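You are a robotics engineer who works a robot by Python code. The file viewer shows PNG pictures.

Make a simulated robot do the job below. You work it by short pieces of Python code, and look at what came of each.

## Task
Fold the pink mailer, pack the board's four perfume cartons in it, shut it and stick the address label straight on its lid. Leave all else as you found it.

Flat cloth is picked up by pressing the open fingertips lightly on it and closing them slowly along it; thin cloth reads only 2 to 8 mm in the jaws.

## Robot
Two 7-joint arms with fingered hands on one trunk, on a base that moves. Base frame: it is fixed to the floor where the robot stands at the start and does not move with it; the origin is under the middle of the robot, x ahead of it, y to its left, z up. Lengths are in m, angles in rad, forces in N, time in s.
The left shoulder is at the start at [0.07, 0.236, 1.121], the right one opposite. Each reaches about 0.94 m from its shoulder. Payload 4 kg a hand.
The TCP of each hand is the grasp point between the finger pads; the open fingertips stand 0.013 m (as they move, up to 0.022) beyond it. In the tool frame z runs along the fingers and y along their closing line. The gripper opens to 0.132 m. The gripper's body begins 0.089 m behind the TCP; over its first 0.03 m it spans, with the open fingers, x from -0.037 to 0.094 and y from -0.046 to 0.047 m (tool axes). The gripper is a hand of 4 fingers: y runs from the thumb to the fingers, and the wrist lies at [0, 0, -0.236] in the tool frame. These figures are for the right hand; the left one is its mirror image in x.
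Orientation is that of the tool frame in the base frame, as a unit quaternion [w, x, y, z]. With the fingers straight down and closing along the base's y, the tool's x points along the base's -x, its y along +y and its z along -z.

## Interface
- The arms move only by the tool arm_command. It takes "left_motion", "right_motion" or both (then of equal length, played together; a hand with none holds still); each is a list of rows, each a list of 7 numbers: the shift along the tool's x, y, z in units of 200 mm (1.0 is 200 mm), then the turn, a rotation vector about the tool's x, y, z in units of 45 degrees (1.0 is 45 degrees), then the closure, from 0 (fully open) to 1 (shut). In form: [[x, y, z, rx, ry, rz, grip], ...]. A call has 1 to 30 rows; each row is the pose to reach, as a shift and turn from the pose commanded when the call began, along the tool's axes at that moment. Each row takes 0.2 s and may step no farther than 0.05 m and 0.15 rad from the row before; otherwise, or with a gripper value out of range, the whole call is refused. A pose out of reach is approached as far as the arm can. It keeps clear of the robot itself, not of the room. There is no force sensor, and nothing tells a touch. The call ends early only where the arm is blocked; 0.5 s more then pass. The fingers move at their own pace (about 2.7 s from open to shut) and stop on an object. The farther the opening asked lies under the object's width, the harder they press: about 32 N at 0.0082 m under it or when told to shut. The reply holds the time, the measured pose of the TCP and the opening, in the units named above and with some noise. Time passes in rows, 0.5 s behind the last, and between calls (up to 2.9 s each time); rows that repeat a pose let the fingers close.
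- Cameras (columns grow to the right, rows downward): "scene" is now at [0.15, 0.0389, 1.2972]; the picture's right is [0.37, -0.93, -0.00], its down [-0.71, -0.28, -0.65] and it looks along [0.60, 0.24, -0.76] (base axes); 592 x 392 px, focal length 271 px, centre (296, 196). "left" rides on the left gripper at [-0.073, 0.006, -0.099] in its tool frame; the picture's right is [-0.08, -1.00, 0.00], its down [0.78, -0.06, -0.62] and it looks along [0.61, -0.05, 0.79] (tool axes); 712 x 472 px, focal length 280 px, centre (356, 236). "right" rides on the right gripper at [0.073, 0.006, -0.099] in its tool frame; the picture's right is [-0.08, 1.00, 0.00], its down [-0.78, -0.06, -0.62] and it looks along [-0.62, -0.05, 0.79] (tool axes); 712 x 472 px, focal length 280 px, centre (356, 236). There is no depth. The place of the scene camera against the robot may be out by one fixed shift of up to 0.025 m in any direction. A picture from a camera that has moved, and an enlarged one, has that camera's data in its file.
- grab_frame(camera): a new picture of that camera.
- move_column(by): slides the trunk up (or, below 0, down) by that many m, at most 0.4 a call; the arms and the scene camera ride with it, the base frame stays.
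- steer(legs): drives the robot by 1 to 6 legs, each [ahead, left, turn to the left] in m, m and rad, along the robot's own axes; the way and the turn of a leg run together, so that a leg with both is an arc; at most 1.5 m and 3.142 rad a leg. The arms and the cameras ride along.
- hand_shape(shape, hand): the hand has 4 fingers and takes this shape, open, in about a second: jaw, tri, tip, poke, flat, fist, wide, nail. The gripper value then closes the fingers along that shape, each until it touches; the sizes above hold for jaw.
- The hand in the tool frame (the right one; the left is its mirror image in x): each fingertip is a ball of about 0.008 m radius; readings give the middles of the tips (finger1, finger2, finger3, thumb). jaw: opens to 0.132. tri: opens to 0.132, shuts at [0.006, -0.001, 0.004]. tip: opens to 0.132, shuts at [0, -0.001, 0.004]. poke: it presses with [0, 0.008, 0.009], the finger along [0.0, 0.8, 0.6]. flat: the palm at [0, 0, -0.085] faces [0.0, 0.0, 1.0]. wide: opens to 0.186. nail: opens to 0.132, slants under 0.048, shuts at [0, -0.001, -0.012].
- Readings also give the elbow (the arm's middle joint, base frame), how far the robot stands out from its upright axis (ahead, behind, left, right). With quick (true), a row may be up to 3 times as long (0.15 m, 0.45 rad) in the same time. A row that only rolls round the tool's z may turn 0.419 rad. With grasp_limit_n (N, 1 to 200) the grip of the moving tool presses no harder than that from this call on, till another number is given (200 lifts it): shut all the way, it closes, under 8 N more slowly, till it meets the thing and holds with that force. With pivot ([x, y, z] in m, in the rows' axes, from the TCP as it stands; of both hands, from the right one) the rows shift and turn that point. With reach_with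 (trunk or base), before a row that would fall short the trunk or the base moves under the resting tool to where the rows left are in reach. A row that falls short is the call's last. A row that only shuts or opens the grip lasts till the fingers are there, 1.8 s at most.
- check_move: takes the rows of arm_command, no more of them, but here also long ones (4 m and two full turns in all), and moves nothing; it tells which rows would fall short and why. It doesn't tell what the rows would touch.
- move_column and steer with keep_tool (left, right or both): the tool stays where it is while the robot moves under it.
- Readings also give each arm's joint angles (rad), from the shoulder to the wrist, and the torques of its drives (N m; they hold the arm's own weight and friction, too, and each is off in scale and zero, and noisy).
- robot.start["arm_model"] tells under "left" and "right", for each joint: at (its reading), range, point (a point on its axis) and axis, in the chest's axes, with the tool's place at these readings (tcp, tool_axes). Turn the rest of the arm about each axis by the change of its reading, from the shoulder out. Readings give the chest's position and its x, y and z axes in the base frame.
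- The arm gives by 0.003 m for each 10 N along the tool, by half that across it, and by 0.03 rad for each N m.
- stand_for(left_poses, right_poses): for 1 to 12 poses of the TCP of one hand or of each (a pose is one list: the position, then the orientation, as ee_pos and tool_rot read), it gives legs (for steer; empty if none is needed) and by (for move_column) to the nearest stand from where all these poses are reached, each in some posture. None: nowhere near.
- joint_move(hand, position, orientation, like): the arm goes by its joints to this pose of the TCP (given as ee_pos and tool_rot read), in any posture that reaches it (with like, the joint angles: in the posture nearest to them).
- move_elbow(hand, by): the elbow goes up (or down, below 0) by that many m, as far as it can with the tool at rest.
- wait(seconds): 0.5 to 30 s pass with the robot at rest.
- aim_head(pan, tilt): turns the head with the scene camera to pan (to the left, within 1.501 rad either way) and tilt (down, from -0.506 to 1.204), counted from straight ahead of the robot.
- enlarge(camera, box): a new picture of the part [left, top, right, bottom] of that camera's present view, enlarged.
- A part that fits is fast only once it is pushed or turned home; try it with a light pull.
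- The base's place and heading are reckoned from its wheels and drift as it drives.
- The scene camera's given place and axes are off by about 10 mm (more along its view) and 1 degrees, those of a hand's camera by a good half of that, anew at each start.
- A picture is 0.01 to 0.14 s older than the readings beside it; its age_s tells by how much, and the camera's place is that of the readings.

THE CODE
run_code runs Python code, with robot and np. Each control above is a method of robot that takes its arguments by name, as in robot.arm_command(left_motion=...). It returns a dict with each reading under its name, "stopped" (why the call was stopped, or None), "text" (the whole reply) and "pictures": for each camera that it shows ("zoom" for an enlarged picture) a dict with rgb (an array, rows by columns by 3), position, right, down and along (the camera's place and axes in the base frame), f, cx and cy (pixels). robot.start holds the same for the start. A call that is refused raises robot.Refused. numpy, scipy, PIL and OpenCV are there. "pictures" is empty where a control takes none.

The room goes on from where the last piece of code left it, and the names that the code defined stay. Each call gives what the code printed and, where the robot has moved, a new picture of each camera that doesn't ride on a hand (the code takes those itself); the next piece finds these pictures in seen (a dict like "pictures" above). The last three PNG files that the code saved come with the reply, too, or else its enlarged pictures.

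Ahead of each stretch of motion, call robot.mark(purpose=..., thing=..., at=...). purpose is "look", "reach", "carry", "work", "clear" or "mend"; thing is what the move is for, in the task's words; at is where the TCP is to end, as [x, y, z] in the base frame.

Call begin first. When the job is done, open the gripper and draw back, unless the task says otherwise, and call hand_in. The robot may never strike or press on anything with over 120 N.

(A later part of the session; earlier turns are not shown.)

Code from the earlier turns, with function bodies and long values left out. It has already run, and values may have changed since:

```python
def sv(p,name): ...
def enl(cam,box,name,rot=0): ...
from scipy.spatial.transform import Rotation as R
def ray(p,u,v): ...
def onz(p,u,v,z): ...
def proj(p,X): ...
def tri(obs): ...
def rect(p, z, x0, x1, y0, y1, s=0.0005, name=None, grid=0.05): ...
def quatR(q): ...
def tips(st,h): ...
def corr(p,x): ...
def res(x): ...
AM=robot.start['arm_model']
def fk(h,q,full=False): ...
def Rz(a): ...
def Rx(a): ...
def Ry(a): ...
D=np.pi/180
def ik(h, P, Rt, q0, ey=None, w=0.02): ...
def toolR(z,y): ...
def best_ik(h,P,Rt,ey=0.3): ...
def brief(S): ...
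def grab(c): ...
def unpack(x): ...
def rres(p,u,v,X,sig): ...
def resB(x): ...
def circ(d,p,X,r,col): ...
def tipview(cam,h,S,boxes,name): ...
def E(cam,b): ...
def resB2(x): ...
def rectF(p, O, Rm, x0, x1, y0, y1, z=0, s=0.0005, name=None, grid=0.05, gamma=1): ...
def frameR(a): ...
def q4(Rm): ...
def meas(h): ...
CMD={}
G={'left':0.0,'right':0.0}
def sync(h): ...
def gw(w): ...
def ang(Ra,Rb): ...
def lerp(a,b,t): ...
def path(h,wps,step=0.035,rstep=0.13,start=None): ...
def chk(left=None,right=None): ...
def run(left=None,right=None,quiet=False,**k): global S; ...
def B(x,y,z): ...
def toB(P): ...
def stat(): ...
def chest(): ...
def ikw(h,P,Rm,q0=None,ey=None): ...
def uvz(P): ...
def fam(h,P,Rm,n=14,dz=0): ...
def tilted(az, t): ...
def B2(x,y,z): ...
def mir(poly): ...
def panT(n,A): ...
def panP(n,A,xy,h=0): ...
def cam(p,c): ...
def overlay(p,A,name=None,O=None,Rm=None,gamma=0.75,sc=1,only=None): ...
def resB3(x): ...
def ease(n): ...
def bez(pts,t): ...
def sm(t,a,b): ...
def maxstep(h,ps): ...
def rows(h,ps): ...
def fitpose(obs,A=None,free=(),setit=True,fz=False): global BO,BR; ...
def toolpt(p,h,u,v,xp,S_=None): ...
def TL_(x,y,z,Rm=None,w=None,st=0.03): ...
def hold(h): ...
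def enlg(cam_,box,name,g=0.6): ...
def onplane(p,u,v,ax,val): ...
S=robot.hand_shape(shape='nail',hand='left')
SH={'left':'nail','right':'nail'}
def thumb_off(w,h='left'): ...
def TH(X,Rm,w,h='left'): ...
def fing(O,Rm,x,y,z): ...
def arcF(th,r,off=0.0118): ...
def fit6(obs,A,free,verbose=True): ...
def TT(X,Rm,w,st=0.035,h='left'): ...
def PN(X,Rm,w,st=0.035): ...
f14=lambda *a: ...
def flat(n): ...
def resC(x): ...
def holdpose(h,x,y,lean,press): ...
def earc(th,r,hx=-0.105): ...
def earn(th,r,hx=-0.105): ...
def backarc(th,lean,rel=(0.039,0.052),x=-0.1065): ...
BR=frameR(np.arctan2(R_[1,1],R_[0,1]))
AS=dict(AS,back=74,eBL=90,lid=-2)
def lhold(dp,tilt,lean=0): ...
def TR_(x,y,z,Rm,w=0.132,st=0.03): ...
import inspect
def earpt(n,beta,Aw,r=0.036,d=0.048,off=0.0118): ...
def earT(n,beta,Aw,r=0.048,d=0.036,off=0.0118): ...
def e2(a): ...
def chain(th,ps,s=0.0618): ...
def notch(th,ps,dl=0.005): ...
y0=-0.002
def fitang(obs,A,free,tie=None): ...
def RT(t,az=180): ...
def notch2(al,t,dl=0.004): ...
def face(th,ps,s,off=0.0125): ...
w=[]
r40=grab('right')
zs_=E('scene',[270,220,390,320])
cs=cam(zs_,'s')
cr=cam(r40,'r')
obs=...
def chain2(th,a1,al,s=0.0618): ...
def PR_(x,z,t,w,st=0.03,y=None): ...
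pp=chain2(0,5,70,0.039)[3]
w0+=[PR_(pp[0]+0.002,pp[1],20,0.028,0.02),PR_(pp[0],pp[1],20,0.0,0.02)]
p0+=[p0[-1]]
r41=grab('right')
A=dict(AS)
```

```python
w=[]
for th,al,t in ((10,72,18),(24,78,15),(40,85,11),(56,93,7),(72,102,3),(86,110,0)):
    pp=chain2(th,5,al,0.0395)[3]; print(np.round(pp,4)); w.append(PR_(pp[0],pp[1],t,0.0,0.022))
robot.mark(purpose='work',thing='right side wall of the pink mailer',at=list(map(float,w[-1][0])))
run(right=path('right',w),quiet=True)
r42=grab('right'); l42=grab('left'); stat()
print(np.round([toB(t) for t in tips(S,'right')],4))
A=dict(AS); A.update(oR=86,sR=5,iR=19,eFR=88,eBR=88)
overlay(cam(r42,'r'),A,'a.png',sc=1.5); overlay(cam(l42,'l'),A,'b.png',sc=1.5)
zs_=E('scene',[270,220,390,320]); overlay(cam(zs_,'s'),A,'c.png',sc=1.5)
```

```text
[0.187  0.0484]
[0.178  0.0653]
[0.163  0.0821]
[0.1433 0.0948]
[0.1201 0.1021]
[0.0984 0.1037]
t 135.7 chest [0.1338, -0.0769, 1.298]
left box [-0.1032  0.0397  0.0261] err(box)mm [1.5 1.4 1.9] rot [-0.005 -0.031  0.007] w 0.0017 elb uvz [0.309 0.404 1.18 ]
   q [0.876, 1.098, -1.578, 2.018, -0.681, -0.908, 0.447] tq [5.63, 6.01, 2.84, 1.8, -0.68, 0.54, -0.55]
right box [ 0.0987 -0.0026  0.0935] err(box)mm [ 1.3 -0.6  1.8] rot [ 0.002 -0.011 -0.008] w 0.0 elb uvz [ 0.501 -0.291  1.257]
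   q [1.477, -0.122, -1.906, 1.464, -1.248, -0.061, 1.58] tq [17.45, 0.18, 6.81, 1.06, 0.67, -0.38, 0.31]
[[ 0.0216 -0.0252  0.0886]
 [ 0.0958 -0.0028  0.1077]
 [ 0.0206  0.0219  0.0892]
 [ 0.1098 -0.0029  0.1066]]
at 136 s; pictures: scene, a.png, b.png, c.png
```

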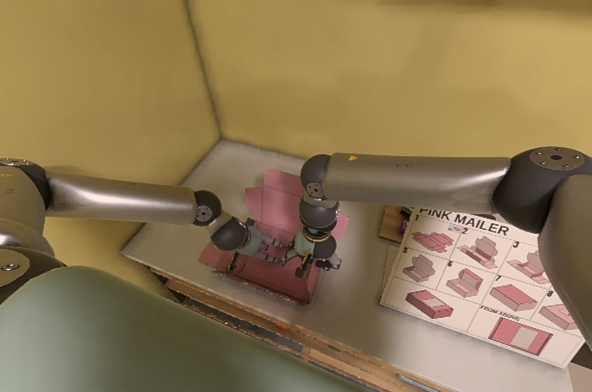

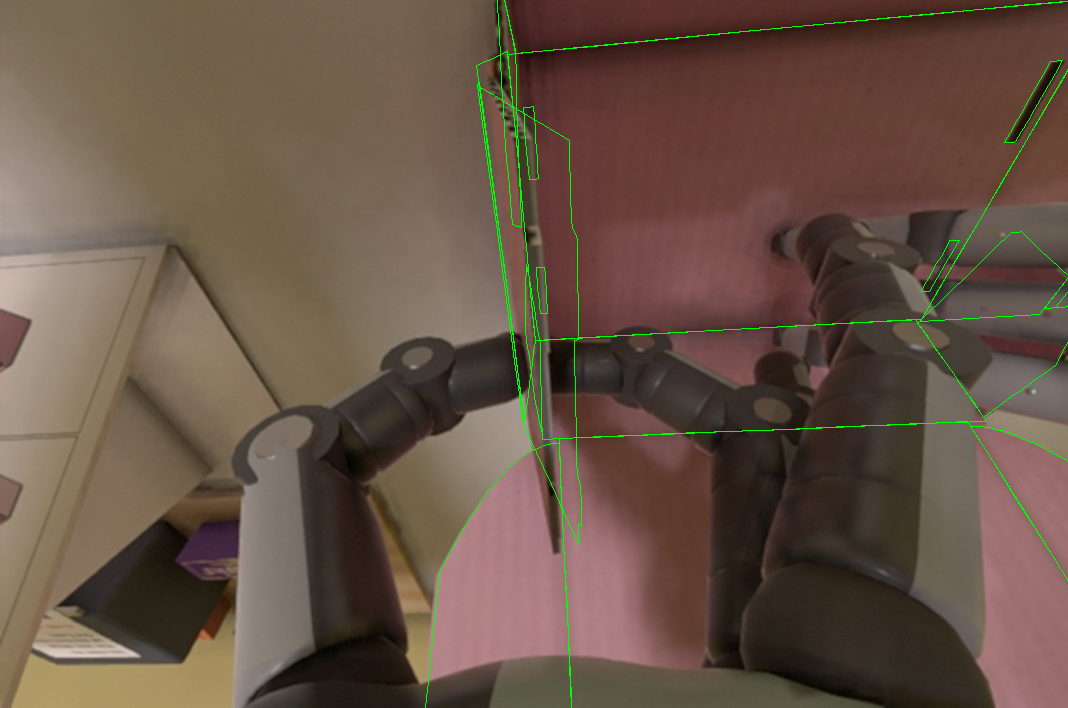

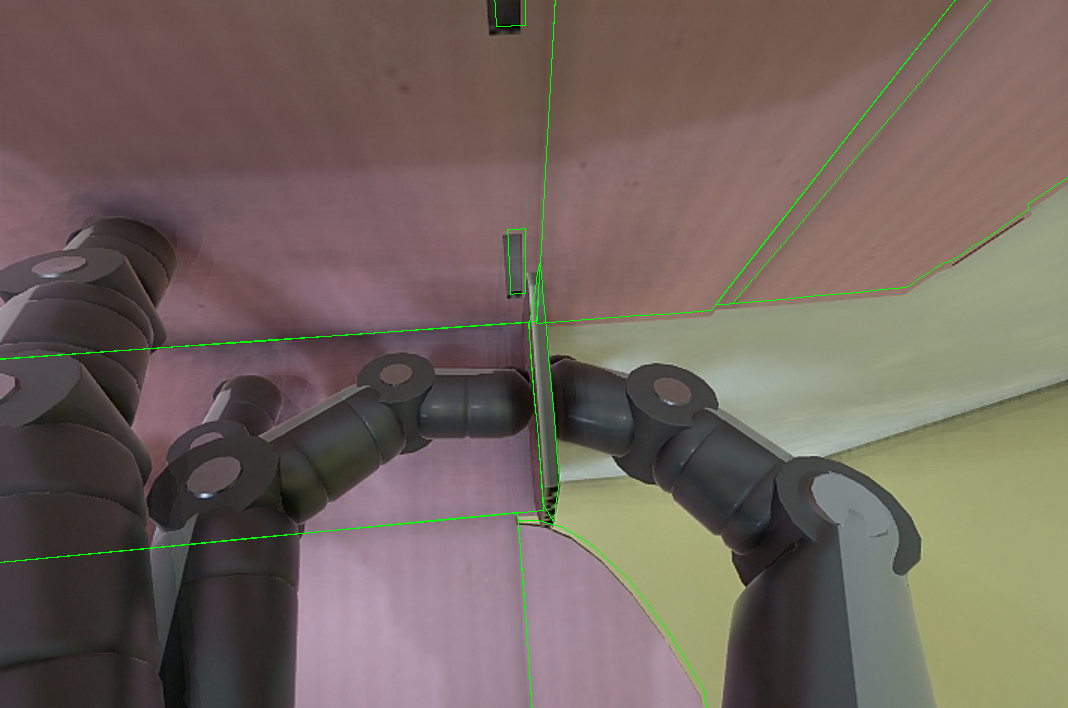

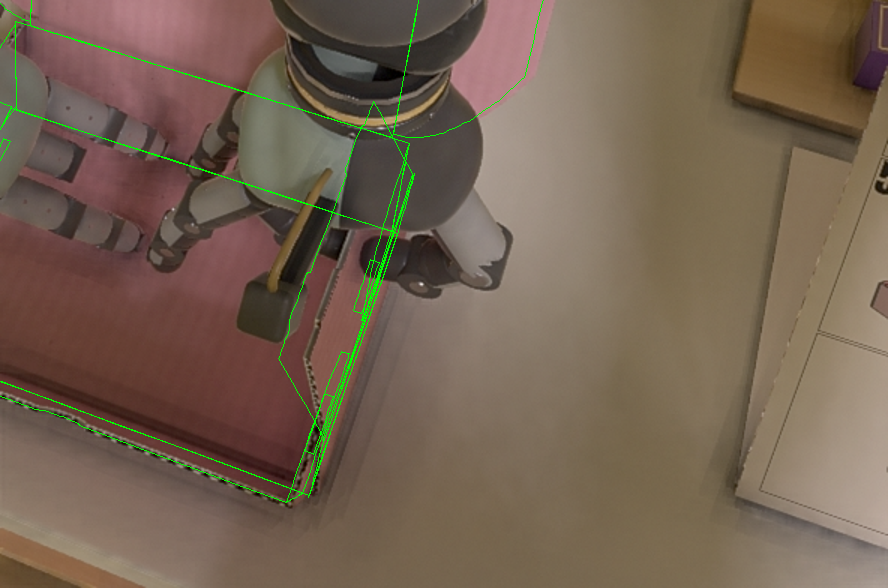

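```python
robot.mark(purpose='clear',thing='right side wall of the pink mailer',at=list(map(float,CMD['right'][0])))
S=robot.hand_shape(shape='jaw',hand='right'); SH['right']='jaw'; G['right']=0
stat(); print(S['right_fingertips']); print(np.round([toB(t) for t in tips(S,'right')],4))
r43=grab('right')
A=dict(AS); A.update(oR=45,sR=5,iR=30,eFR=70,eBR=70)
overlay(cam(r43,'r'),A,'a.png',sc=1.5)
zs_=E('scene',[270,220,390,320]); overlay(cam(zs_,'s'),A,'c.png',sc=1.5)
```

```text
t 136.7 chest [0.1348, -0.0755, 1.2983]
left box [-0.103   0.0399  0.0262] err(box)mm [1.8 1.5 2. ] rot [-0.006 -0.031  0.005] w 0.0017 elb uvz [0.307 0.408 1.181]
   q [0.876, 1.1, -1.578, 2.019, -0.681, -0.906, 0.445] tq [5.68, 5.51, 2.24, 1.22, -0.62, 0.23, -0.58]
right box [ 0.0976 -0.0002  0.0932] err(box)mm [0.2 1.8 1.5] rot [ 0.004 -0.001 -0.007] w 0.1309 elb uvz [ 0.501 -0.294  1.257]
   q [1.471, -0.117, -1.908, 1.466, -1.237, -0.068, 1.576] tq [18.83, -0.71, 8.34, 1.54, -0.06, 0.02, 0.2]
[[0.0229, 0.074, 0.0053], [0.0002, 0.0689, 0.0064], [-0.0232, 0.0739, 0.0053], [0.0002, -0.0698, 0.0065]]
[[ 0.0235 -0.0225  0.0878]
 [ 0.0287  0.0002  0.0867]
 [ 0.0239  0.0236  0.0879]
 [ 0.1674 -0.0008  0.0868]]
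at 137 s; pictures: scene, a.png, c.png
```

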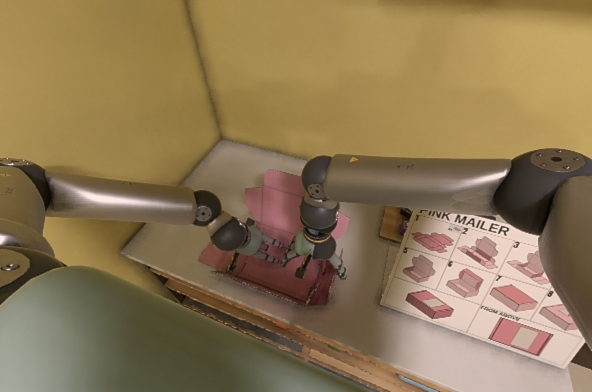

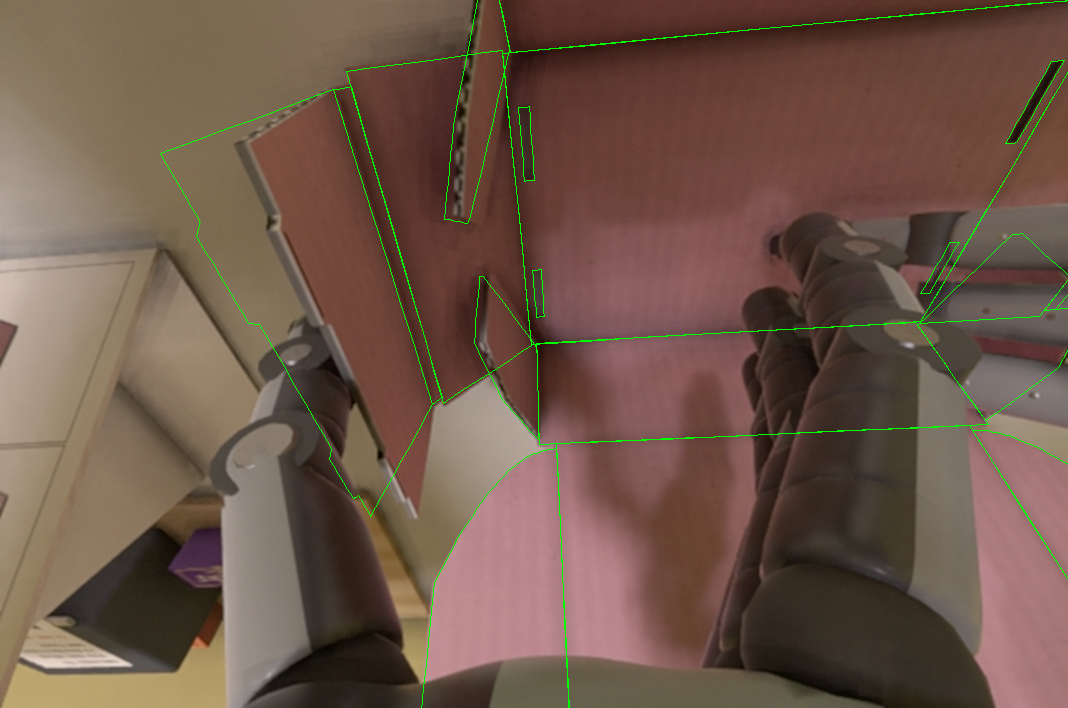

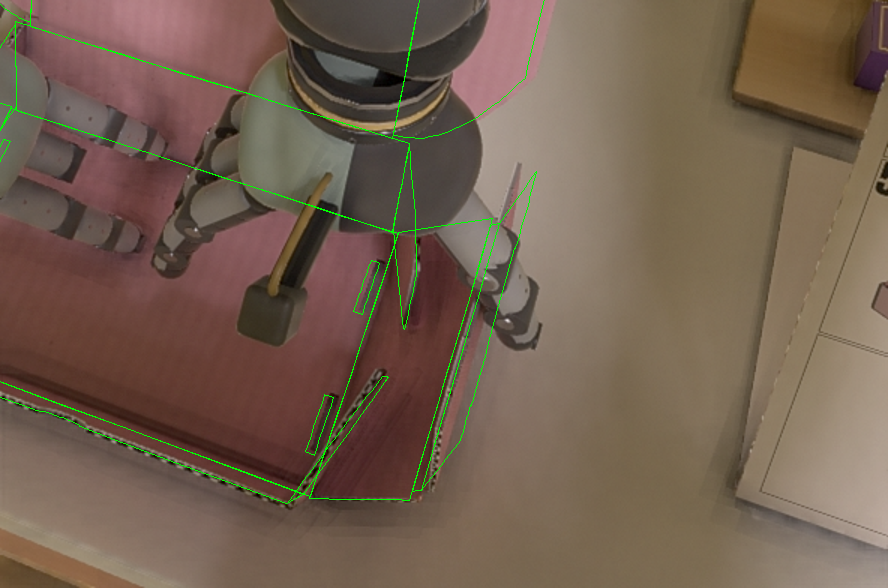

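```python
def oface(th,s,off=0.0115): return np.array([0.1077,-0.0015])+s*e2(th)+off*e2(th-90)
def TX(xz,t,w,st=0.03,y=0.0): return TR_(xz[0],y,xz[1],RT(t),w,st)
w=[TX((0.179,0.066),14,0.132),TX((0.178,0.042),29,0.128),TX((0.163,0.025),43,0.122),TX(oface(48,0.046),50,0.118),TX(oface(62,0.044),57,0.114),TX(oface(76,0.042),63,0.112),TX(oface(88,0.040),68,0.11)]
p1=path('right',w); print(len(p1)); t=chk(right=p1)
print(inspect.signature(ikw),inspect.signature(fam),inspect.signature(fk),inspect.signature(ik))
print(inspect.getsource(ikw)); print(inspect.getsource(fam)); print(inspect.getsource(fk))
print([ (j['range']) for j in AM['right']['joints']] if isinstance(AM['right'],dict) and 'joints' in AM['right'] else AM['right'])
```

```text
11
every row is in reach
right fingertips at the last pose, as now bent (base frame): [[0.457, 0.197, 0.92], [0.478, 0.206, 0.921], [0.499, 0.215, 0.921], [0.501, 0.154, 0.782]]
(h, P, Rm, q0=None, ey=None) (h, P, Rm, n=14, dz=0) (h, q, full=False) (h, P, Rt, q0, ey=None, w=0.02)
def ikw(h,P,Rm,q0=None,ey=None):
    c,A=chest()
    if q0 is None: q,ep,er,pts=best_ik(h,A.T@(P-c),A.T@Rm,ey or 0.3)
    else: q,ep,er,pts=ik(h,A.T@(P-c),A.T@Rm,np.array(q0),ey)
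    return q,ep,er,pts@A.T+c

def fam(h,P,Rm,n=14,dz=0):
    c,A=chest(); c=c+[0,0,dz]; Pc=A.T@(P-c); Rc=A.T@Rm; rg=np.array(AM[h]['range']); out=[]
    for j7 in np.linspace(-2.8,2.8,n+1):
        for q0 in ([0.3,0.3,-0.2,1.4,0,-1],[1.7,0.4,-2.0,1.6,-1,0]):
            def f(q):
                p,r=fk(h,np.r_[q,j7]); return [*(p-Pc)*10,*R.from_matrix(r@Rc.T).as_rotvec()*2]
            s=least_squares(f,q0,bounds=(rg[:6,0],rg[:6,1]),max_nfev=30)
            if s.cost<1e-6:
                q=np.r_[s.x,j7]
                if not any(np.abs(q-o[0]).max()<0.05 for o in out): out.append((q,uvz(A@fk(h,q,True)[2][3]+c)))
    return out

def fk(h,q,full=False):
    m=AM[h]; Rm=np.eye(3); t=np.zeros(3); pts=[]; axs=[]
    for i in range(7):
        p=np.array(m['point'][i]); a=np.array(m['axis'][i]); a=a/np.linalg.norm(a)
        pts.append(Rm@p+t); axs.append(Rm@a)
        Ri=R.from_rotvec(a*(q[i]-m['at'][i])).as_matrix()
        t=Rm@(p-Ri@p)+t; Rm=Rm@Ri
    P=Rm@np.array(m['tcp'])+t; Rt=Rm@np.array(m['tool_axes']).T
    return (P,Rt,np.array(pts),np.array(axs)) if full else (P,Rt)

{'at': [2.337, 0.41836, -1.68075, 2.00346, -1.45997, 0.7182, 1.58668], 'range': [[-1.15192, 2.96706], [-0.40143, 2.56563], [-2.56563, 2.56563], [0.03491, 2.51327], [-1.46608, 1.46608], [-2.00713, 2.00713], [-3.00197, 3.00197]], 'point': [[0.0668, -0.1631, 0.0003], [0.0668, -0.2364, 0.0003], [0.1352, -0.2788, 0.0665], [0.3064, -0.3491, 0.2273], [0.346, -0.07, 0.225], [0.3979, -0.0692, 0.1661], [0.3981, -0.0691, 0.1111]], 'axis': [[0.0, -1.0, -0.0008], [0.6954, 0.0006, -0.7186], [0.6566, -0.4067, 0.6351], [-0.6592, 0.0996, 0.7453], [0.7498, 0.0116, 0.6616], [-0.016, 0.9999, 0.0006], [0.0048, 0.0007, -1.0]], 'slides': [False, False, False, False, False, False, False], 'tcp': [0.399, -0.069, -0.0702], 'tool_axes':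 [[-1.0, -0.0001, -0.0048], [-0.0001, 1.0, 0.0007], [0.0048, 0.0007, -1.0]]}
at 137 s; pictures: scene
```

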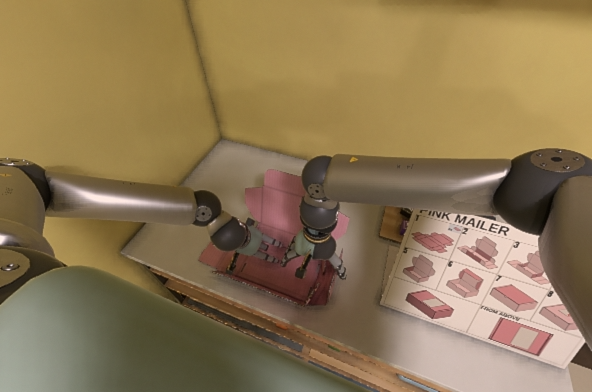

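```python
robot.mark(purpose='work',thing='right side wall of the pink mailer',at=list(map(float,w[-1][0])))
run(right=p1,quiet=True)
r44=grab('right'); l44=grab('left'); stat()
print(np.round([toB(t) for t in tips(S,'right')],4))
A=dict(AS); A.update(oR=88,sR=5,iR=37,eFR=89,eBR=89)
overlay(cam(r44,'r'),A,'a.png',sc=1.5); overlay(cam(l44,'l'),A,'b.png',sc=1.5)
zs_=E('scene',[260,220,380,320]); overlay(cam(zs_,'s'),A,'c.png',sc=1.5)
```

```text
t 140.4 chest [0.1371, -0.077, 1.2979]
left box [-0.104   0.0413  0.0256] err(box)mm [0.7 2.9 1.4] rot [-0.008 -0.03   0.003] w 0.0017 elb uvz [0.307 0.408 1.181]
   q [0.876, 1.101, -1.578, 2.018, -0.679, -0.902, 0.442] tq [5.83, 5.59, 2.78, 1.79, -0.52, 0.35, -0.51]
right box [ 0.1    -0.0009  0.1004] err(box)mm [ 0.3 -0.9  0.1] rot [ 0.007 -0.007  0.   ] w 0.1116 elb uvz [ 0.412 -0.536  1.132]
   q [1.002, 0.607, -1.819, 1.679, -0.11, 0.272, 0.827] tq [17.11, -0.45, 8.01, 5.87, 1.62, 0.98, 0.22]
[[ 0.0716 -0.0248  0.1563]
 [ 0.0718 -0.0016  0.1563]
 [ 0.0703  0.0219  0.1569]
 [ 0.1289 -0.0001  0.0301]]
at 141 s; pictures: scene, a.png, b.png, c.png
```

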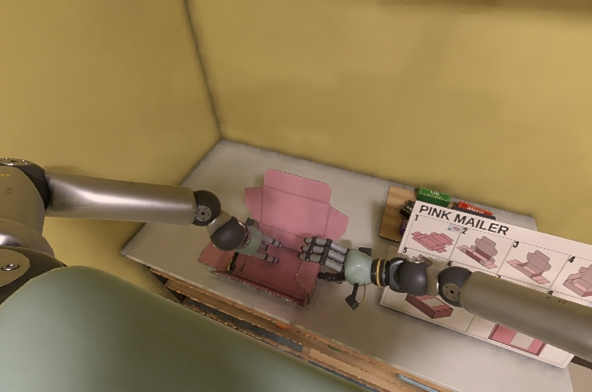

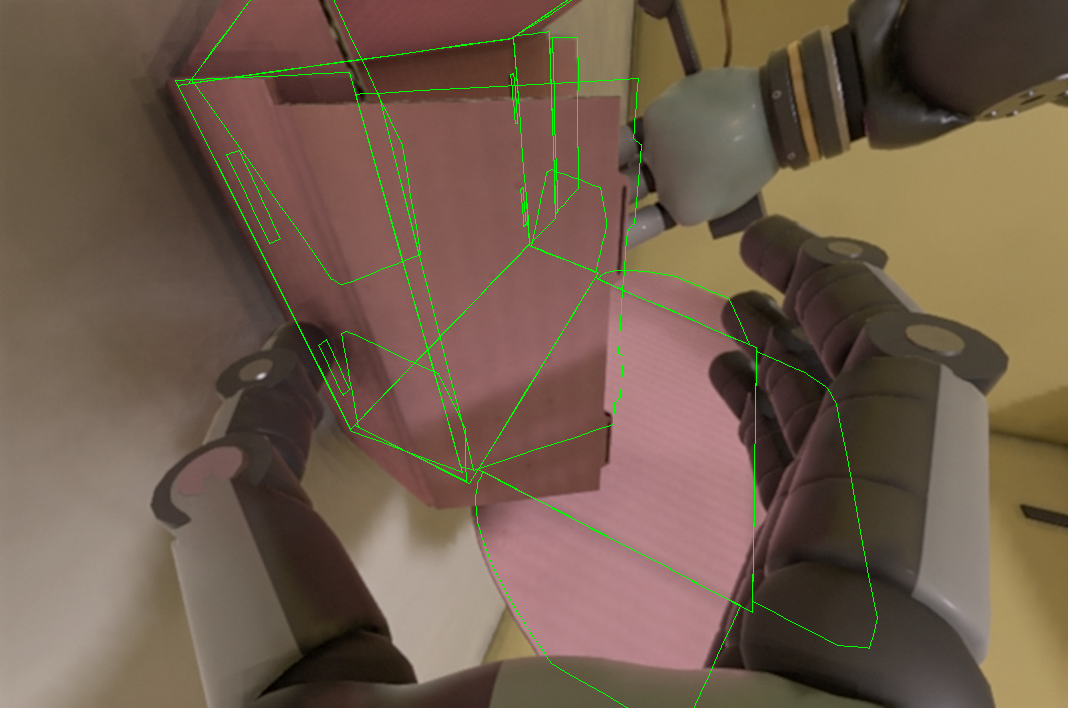

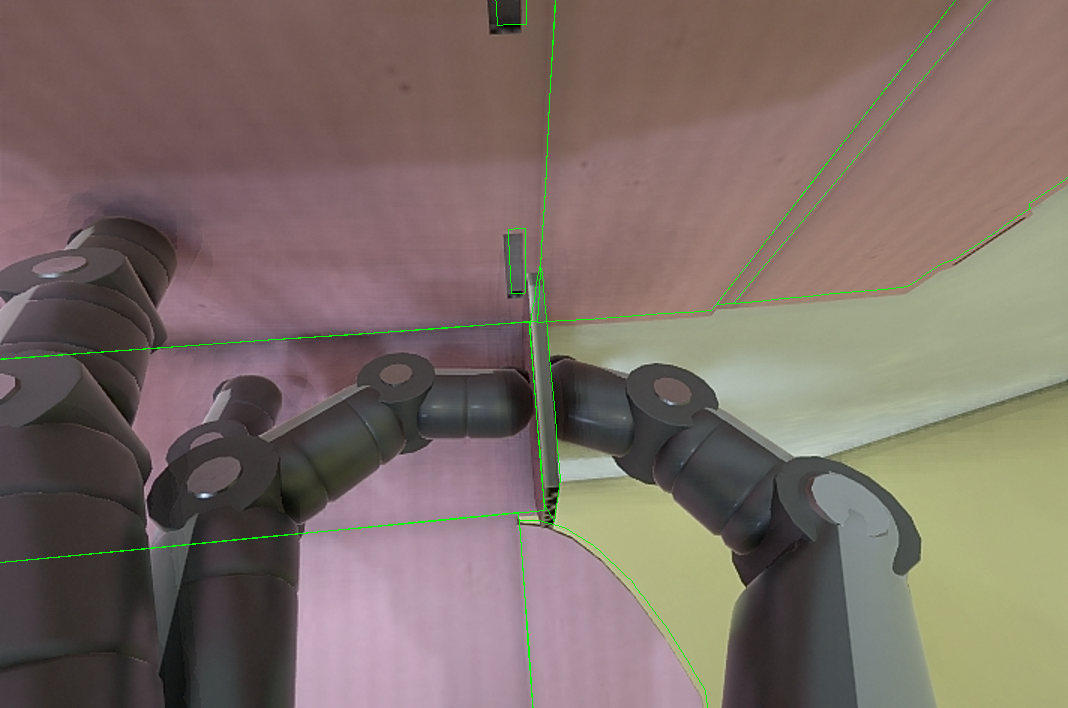

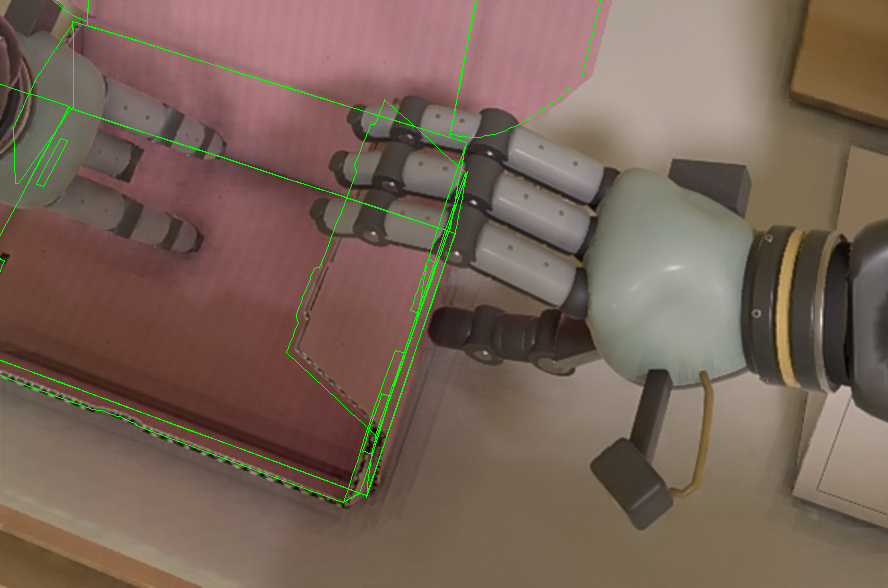

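```python
cr=cam(r44,'r'); print(S['right_fingertips'])
obs=[('iFR',cr,619/1.5,97/1.5),('iBR',cr,599/1.5,490/1.5),(('oR',(0.170,-0.0697)),cr,272/1.5,79/1.5),(('iR',(0.176,-0.0657)),cr,290/1.5,103/1.5),(('iR',(0.176,0.0657)),cr,442/1.5,508/1.5)]
A=fitang(obs,A,['oR','sR','iR'])
print(panP('iR',A,(0.2377,0)),panP('iR',A,(0.176,0)))
za=enlg('right',[100,0,300,130],'a.png',0.55)
overlay(cr,A,'b.png',sc=1.5)
zb=enlg('scene',[285,268,335,312],'c.png',0.6)
```

```text
[[0.0235, 0.0627, 0.0049], [0.0003, 0.0625, 0.0048], [-0.0232, 0.0634, 0.006], [-0.0003, -0.076, 0.0001]]
{'oR': 72.3, 'sR': -13.1, 'iR': 57.2} res [1.1 1.1 0.7 1.2 1.1]
[[0.1023 0.     0.1197]] [[0.1297 0.     0.0645]]
at 141 s; pictures: a.png, b.png, c.png
```

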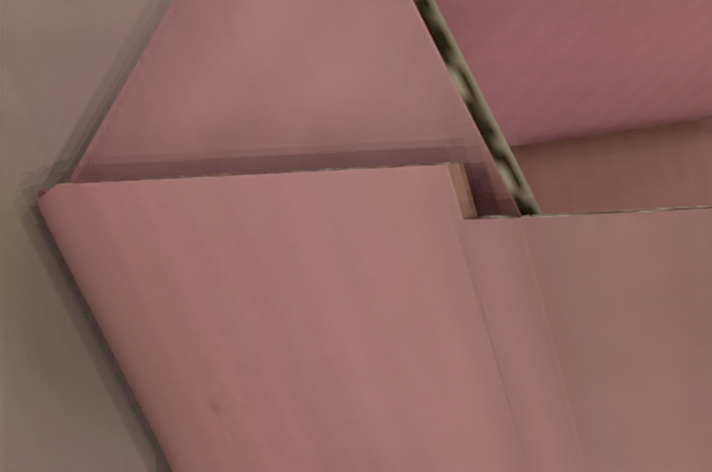

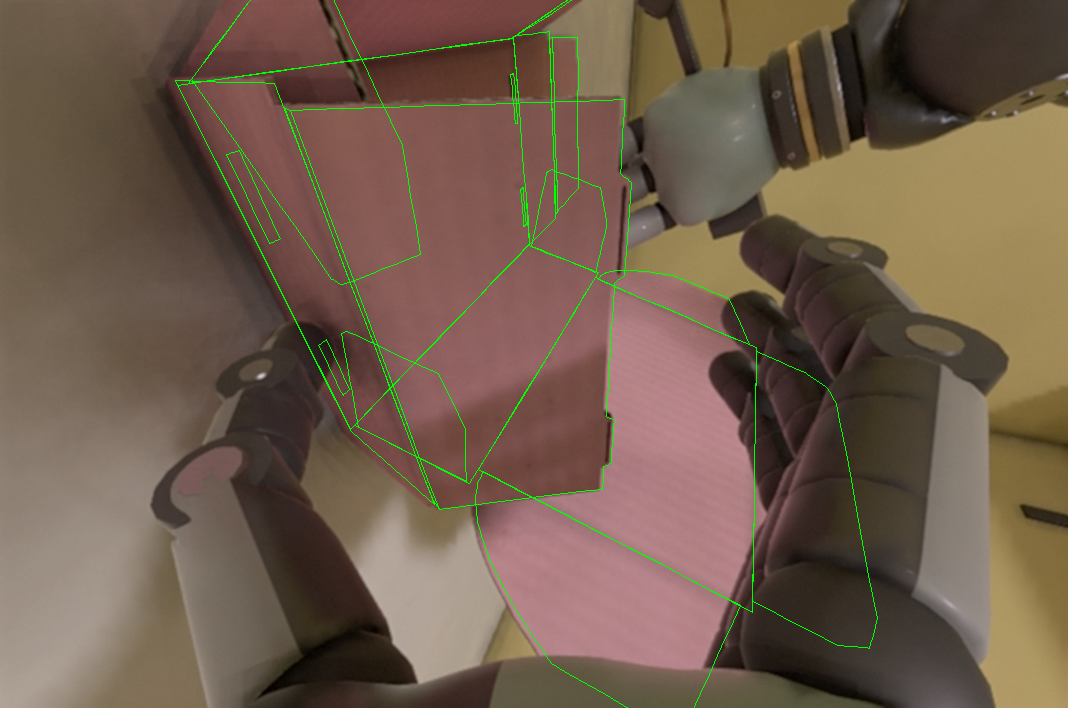

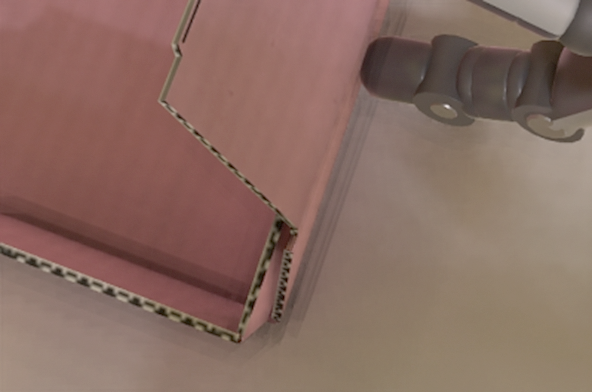

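```python
def rot_about(pose,c,rv):
    Rr_=R.from_rotvec(rv).as_matrix(); return (c+Rr_@(pose[0]-c),Rr_@pose[1],pose[2])
Fc=tips(S,'left')[0]; Pn=(tips(S,'left')[1]+tips(S,'left')[3])/2
a_=toB(Pn)-toB(Fc); print(toB(Fc),toB(Pn))
tgt_=toB(Pn)+np.array([0,-0.0076,-0.008])-toB(Fc); tgt_[0]=-np.sqrt(a_@a_-tgt_[1]**2-tgt_[2]**2)
ax=np.cross(a_,tgt_); an=np.arcsin(np.linalg.norm(ax)/(a_@a_)); rv=BR@ax/np.linalg.norm(ax)*an; print(an/D,tgt_+toB(Fc))
L0=(CMD['left'][0],CMD['left'][1],1.0)
pl_=[rot_about(L0,Fc,rv*f) for f in (0.25,0.6,0.9,1.0)]
w=[TX((0.113,0.0345),72,0.10,0.003)]
p1=path('right',w); print(len(p1))
robot.mark(purpose='work',thing='right side wall and back wall of the pink mailer',at=list(map(float,w[-1][0])))
run(left=pl_,right=p1,quiet=True)
r45=grab('right'); l45=grab('left'); stat()
print(np.round([toB(t) for t in tips(S,'right')],4)); print(np.round([toB(t) for t in tips(S,'left')],4))
A=dict(AS); A.update(oR=88,sR=0,iR=44,eFR=89,eBR=89,back=86,eBL=86)
overlay(cam(r45,'r'),A,'a.png',sc=1.5); overlay(cam(l45,'l'),A,'b.png',sc=1.5)
zs_=E('scene',[260,220,380,320]); overlay(cam(zs_,'s'),A,'c.png',sc=1.5)
```

```text
[-0.0213  0.016   0.0046] [-0.1058  0.0351  0.0378]
7.26045011029521 [-0.1099  0.0275  0.0298]
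3
t 142.6 chest [0.1368, -0.0774, 1.298]
left box [-0.1051  0.0349  0.0214] err(box)mm [2.6 3.9 5. ] rot [-0.001 -0.027 -0.005] w 0.0011 elb uvz [0.295 0.412 1.183]
   q [0.836, 1.143, -1.587, 2.021, -0.541, -0.857, 0.436] tq [3.53, 7.06, 0.86, 1.57, -1.03, 0.51, -0.32]
right box [ 0.0988 -0.0019  0.0928] err(box)mm [ 0.7 -1.9 -0.5] rot [ 0.008 -0.007  0.002] w 0.0969 elb uvz [ 0.404 -0.532  1.116]
   q [0.949, 0.597, -1.81, 1.62, -0.054, 0.354, 0.799] tq [15.18, -0.26, 7.95, 5.09, 1.24, 0.81, 0.15]
[[ 0.0759 -0.0259  0.1456]
 [ 0.0749 -0.002   0.1451]
 [ 0.0747  0.0203  0.1462]
 [ 0.116  -0.0008  0.0322]]
[[-0.0202  0.0171  0.007 ]
 [-0.0991  0.0283  0.034 ]
 [-0.0287  0.0579  0.0267]
 [-0.115   0.0292  0.0334]]
at 143 s; pictures: scene, a.png, b.png, c.png
```

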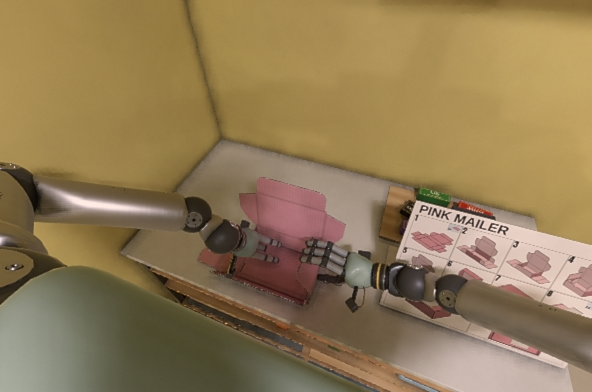

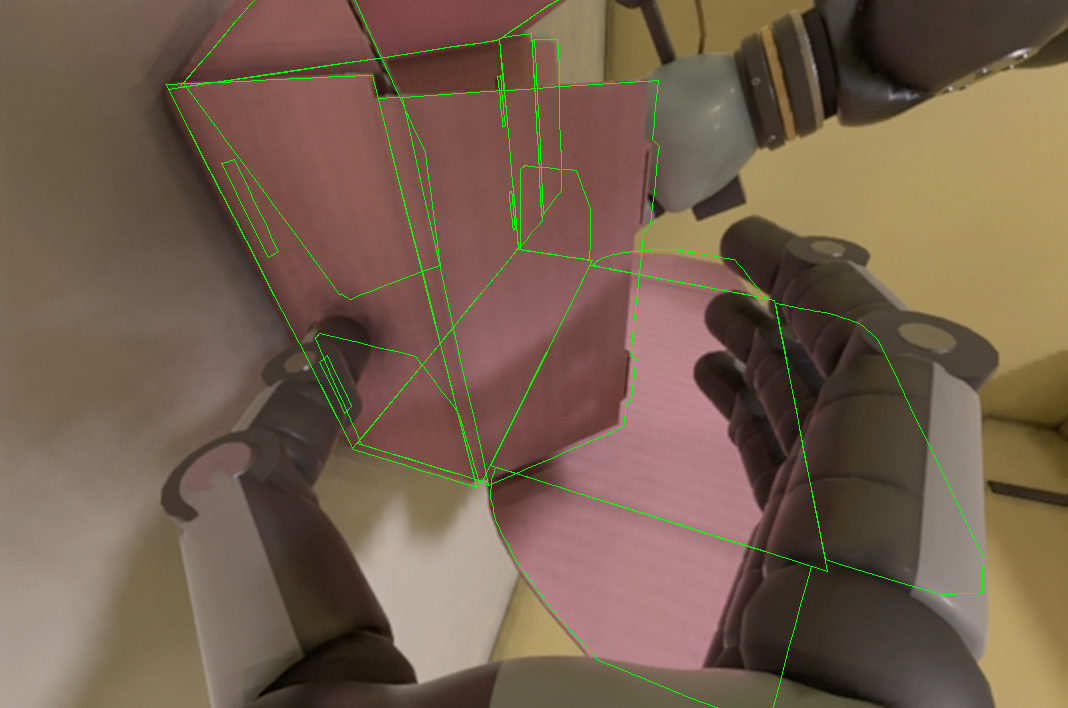

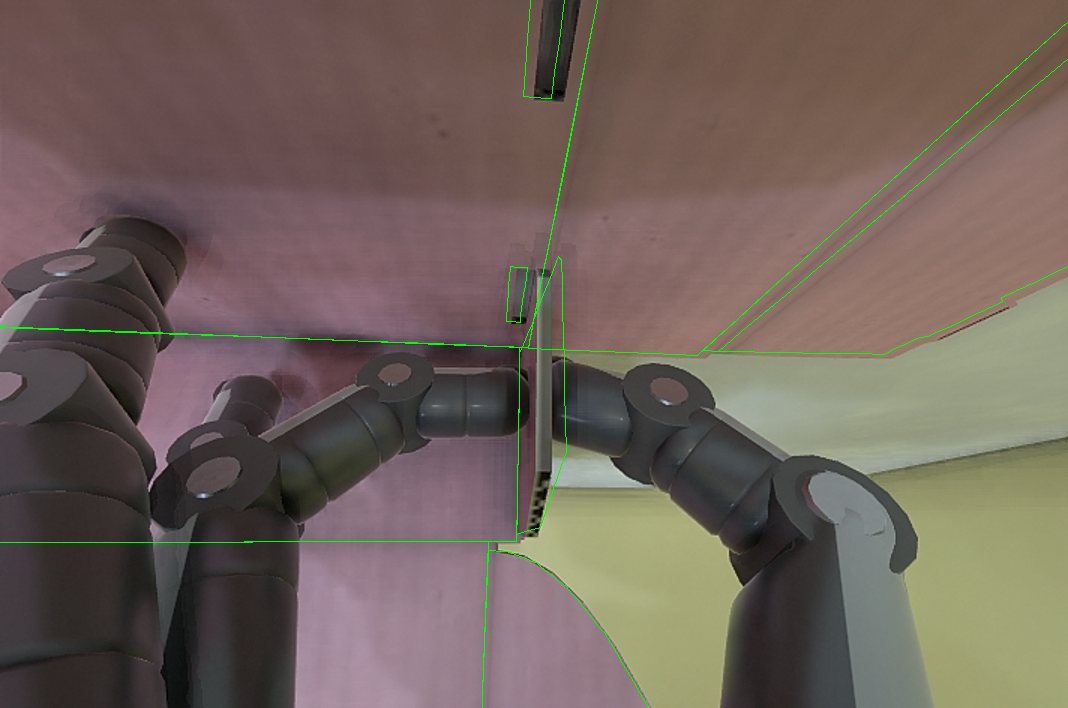

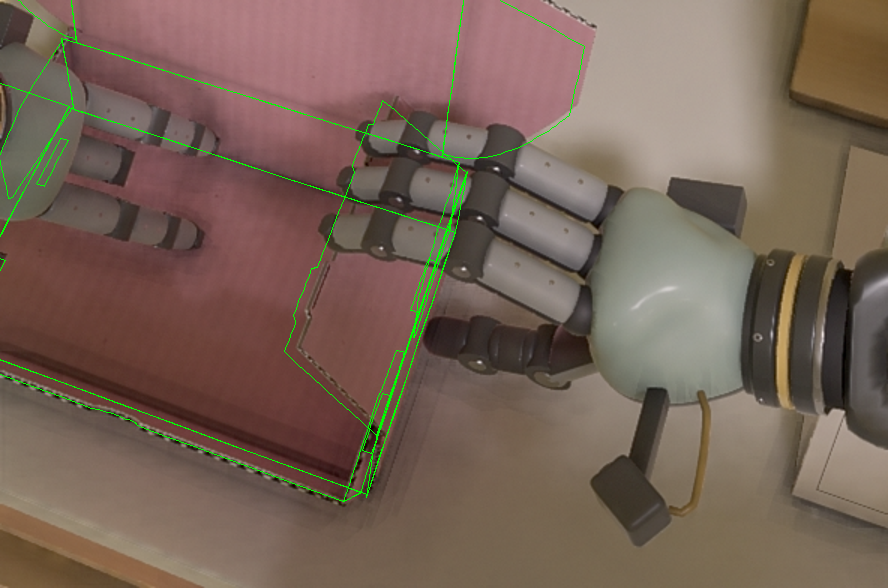

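```python
AS.update(back=86,eBL=88,eBR=89,eFR=89)
def TF(T_,F_,st=0.02,y=0.0,h='right',sx=1):
    T_=np.array(T_);F_=np.array(F_); v=F_-T_; d=np.linalg.norm(v); t=np.arctan2(v[1],-v[0])/D; w_=d-0.0185
    Rm=BR@tilted(180 if sx>0 else 0,t)
    return (TH(B(sx*T_[0],y,T_[1]),Rm,w_,h),Rm,gw(w_),st)
def slow(h,wps,dw=0.008,start=None):
    cur=start or (CMD[h][0],CMD[h][1],G[h]); out=[]
    for P,Rm,g,s_ in wps:
        n=max(1,int(np.ceil(max(np.linalg.norm(P-cur[0])/s_,ang(cur[1],Rm)/0.13,abs(g-cur[2])*0.132/dw)-1e-6)))
        out+=[lerp(cur,(P,Rm,g),(i+1)/n) for i in range(n)]; cur=(P,Rm,g)
    return out
w=[TF((0.113,0.034),(0.089,0.107)),TF((0.113,0.034),(0.0774,0.096)),TF((0.113,0.033),(0.067,0.079)),TF((0.113,0.032),(0.065,0.060))]
p1=slow('right',w); print(len(p1),[round((1-x[2])*0.132,3) for x in w])
robot.mark(purpose='work',thing='right inner wall of the pink mailer',at=list(map(float,w[-1][0])))
run(right=p1,quiet=True)
r46=grab('right'); l46=grab('left'); stat()
print(np.round([toB(t) for t in tips(S,'right')],4)); print(S['right_fingertips'])
A=dict(AS); A.update(oR=89,sR=20,iR=88)
overlay(cam(r46,'r'),A,'a.png',sc=1.5); overlay(cam(l46,'l'),A,'b.png',sc=1.5)
zs_=E('scene',[260,220,380,320]); overlay(cam(zs_,'s'),A,'c.png',sc=1.5)
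```

```text
13 [0.058, 0.053, 0.047, 0.037]
t 146.0 chest [0.1339, -0.0831, 1.2985]
left box [-0.1039  0.0348  0.0216] err(box)mm [3.9 3.7 5.2] rot [ 0.001 -0.01   0.003] w 0.0012 elb uvz [0.297 0.411 1.182]
   q [0.838, 1.134, -1.583, 2.011, -0.555, -0.862, 0.447] tq [1.82, 4.77, -0.96, 3.05, -1.7, 1.49, -0.12]
right box [0.0943 0.0003 0.0733] err(box)mm [ 4.4  0.3 23.2] rot [0.01  0.055 0.006] w 0.0383 elb uvz [ 0.481 -0.453  1.19 ]
   q [1.271, 0.346, -1.871, 1.712, -0.639, -0.154, 1.18] tq [2.03, -5.83, -4.49, -1.57, -1.71, -1.73, 0.28]
[[ 0.0715 -0.023   0.0834]
 [ 0.0719 -0.0002  0.0828]
 [ 0.072   0.0229  0.083 ]
 [ 0.1165  0.001   0.0548]]
[[0.0231, 0.0249, 0.004], [0.0003, 0.0239, 0.0044], [-0.0228, 0.0237, 0.0043], [-0.0004, -0.0287, 0.0033]]
at 146 s; pictures: scene, a.png, b.png, c.png
```

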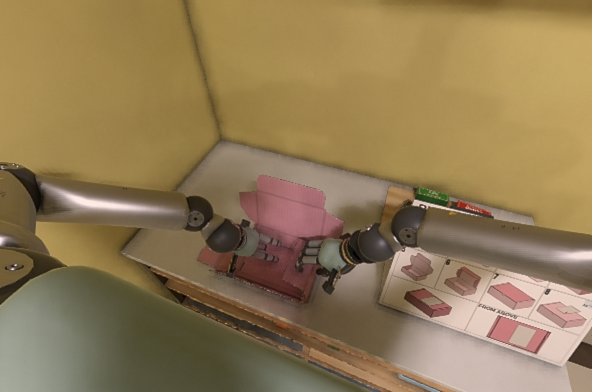

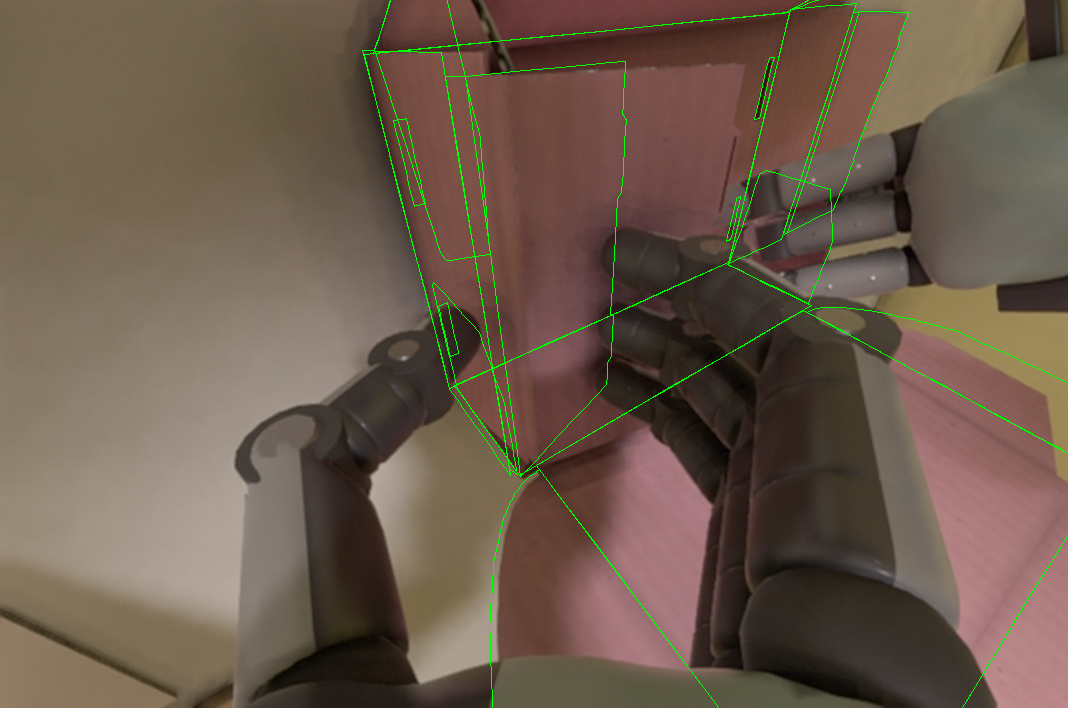

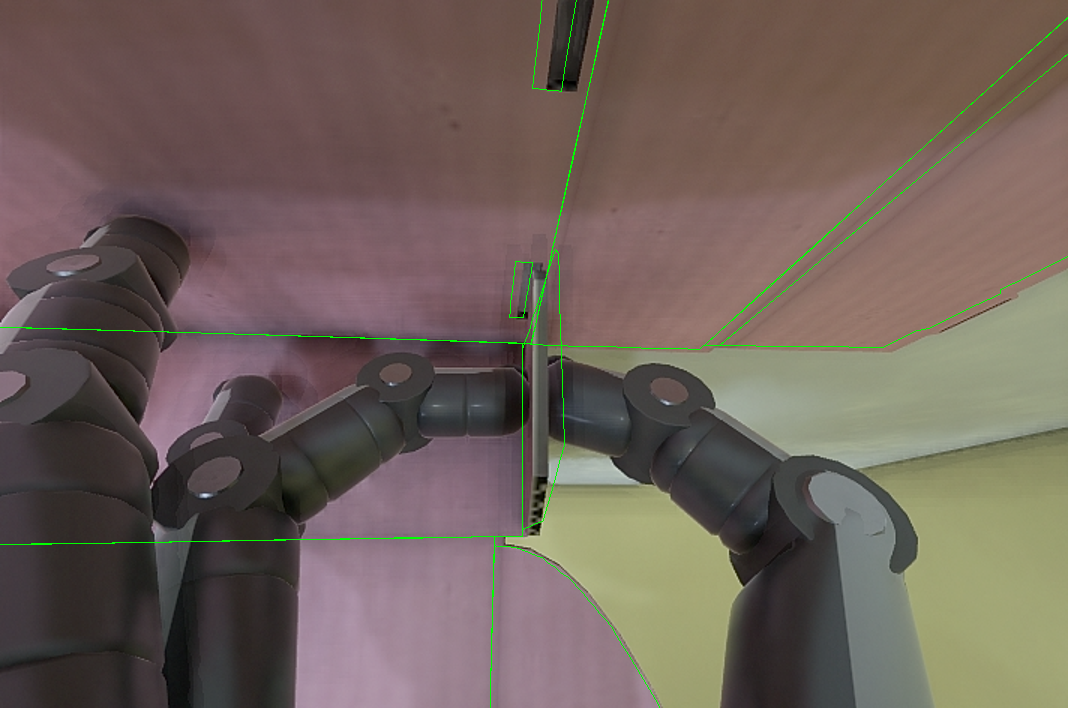

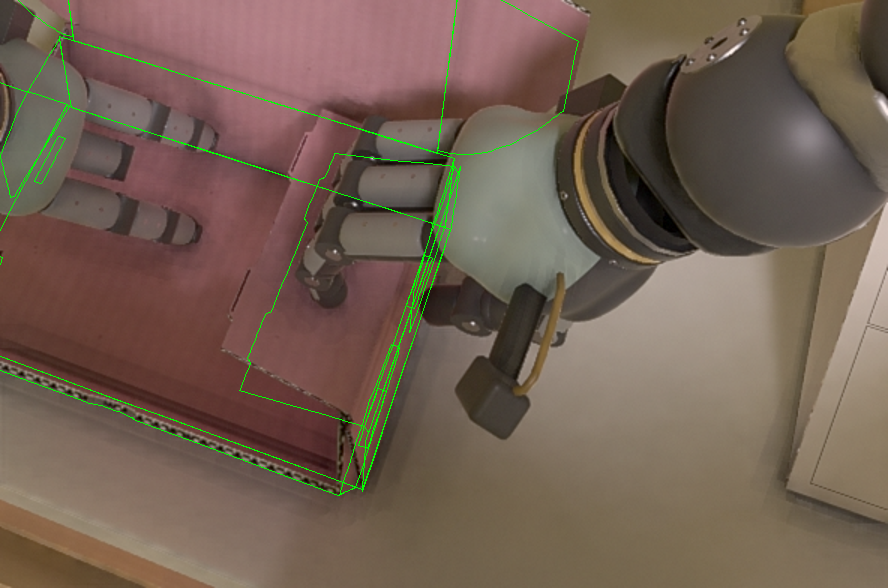

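```python
cr=cam(r46,'r')
obs=[('iFR',cr,744/1.5,64/1.5),(('oR',(0.170,-0.0697)),cr,489/1.5,52/1.5),(('iR',(0.176,-0.0657)),cr,513/1.5,72/1.5),(('iR',(0.176,0.0657)),cr,533/1.5,463/1.5),('iFR',cam(zs_,'s'),222/1.5-3,348/1.5),('iBR',cam(zs_,'s'),323/1.5-3,111/1.5)]
A=fitang(obs,A,['oR','sR','iR'])
print(panP('iR',A,(0.2377,0)),panP('iR',A,(0.176,0)))
za=enlg('right',[230,0,390,100],'a.png',0.5)
zb=enlg('right',[290,250,450,356],'b.png',0.5)
zc=enlg('scene',[285,268,325,305],'c.png',0.6)
```

```text
{'oR': 99.4, 'sR': -18.2, 'iR': 83.0} res [1.5 0.8 2.3 2.2 1.5 1. ]
[[0.039  0.     0.0841]] [[0.0984 0.     0.0673]]
at 146 s; pictures: a.png, b.png, c.png
```

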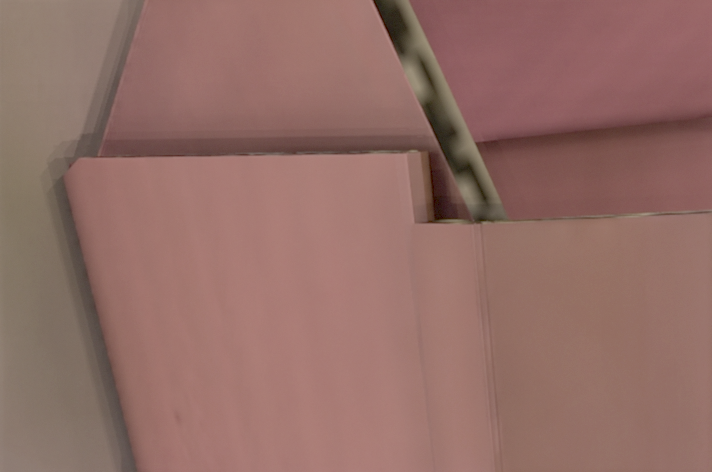

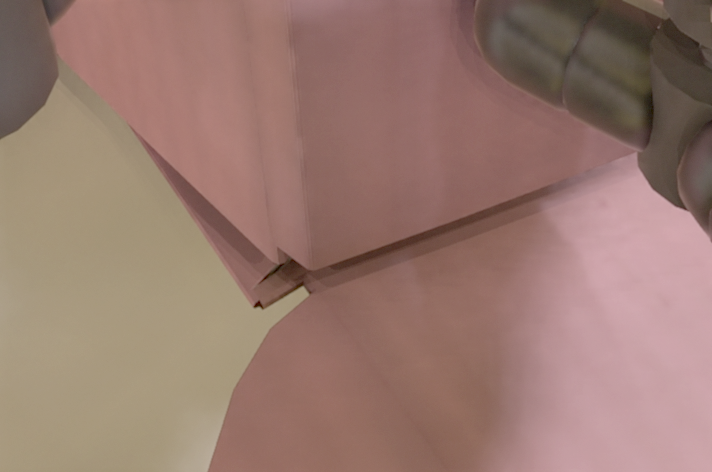

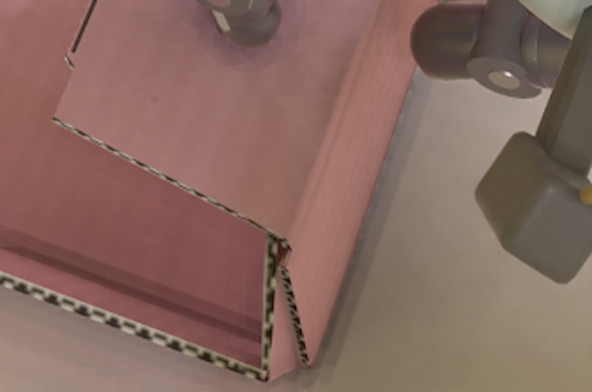

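```python
Pm,Rm_=meas('right')
tg=(Pm+BR@np.array([0.003,0,-0.008]),CMD['right'][1],G['right'])
robot.mark(purpose='mend',thing='right inner wall of the pink mailer',at=list(map(float,tg[0])))
run(right=path('right',[(*tg,0.006)]),quiet=True); stat()
print(np.round([toB(t) for t in tips(S,'right')],4))
r47=grab('right')
def tooluv(u,v,x):
    c=np.array([0.073,0.006,-0.099]); rt=np.array([-0.08,1,0]); dn=np.array([-0.78,-0.06,-0.62]); al=np.array([-0.62,-0.05,0.79])
    d=al+rt*(u-356)/280+dn*(v-236)/280; return c+d*(x-c[0])/d[0]
for nm,u,v,x in (('open thumb DIP',272,358,0.011),('open thumb PIP',265,445,0.013),('w38 thumb DIP',403,349,0.011),('w38 thumb PIP',295,438,0.013),('w38 f1 DIP',712,247,0.032),('w38 f1 PIP',845,322,0.034),('open f1 DIP',862,247,0.032),('open f1 PIP',912,333,0.034)):
    print(nm,np.round(tooluv(u/1.5,v/1.5,x),4))
A=dict(AS); A.update(oR=92,sR=0,iR=72)
overlay(cam(r47,'r'),A,'a.png',sc=1.5)
```

```text
t 147.1 chest [0.1346, -0.0807, 1.2984]
left box [-0.1054  0.0356  0.0208] err(box)mm [2.4 4.5 4.4] rot [ 0.003 -0.013  0.005] w 0.0016 elb uvz [0.294 0.412 1.18 ]
   q [0.838, 1.136, -1.581, 2.019, -0.562, -0.869, 0.454] tq [2.04, 6.63, -0.63, 1.59, -1.44, 0.85, -0.33]
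right box [ 0.0994 -0.0001  0.0752] err(box)mm [ 2.1 -0.4  9.9] rot [0.    0.027 0.   ] w 0.0344 elb uvz [ 0.482 -0.454  1.194]
   q [1.283, 0.351, -1.866, 1.73, -0.675, -0.162, 1.206] tq [13.24, -3.61, 4.64, 1.17, 0.56, -0.81, 0.38]
[[ 0.0724 -0.0234  0.0832]
 [ 0.0727  0.0001  0.0846]
 [ 0.0689  0.0231  0.084 ]
 [ 0.1206  0.0003  0.0571]]
open thumb DIP [ 0.011  -0.0664 -0.0148]
open thumb PIP [ 0.013  -0.0512 -0.0457]
w38 thumb DIP [ 0.011  -0.0322 -0.0146]
w38 thumb PIP [ 0.013  -0.0458 -0.0443]
w38 f1 DIP [ 0.032   0.041  -0.0136]
w38 f1 PIP [ 0.034   0.0497 -0.0463]
open f1 DIP [ 0.032   0.0692 -0.0187]
open f1 PIP [ 0.034   0.0569 -0.05  ]
at 147 s; pictures: scene, a.png
```

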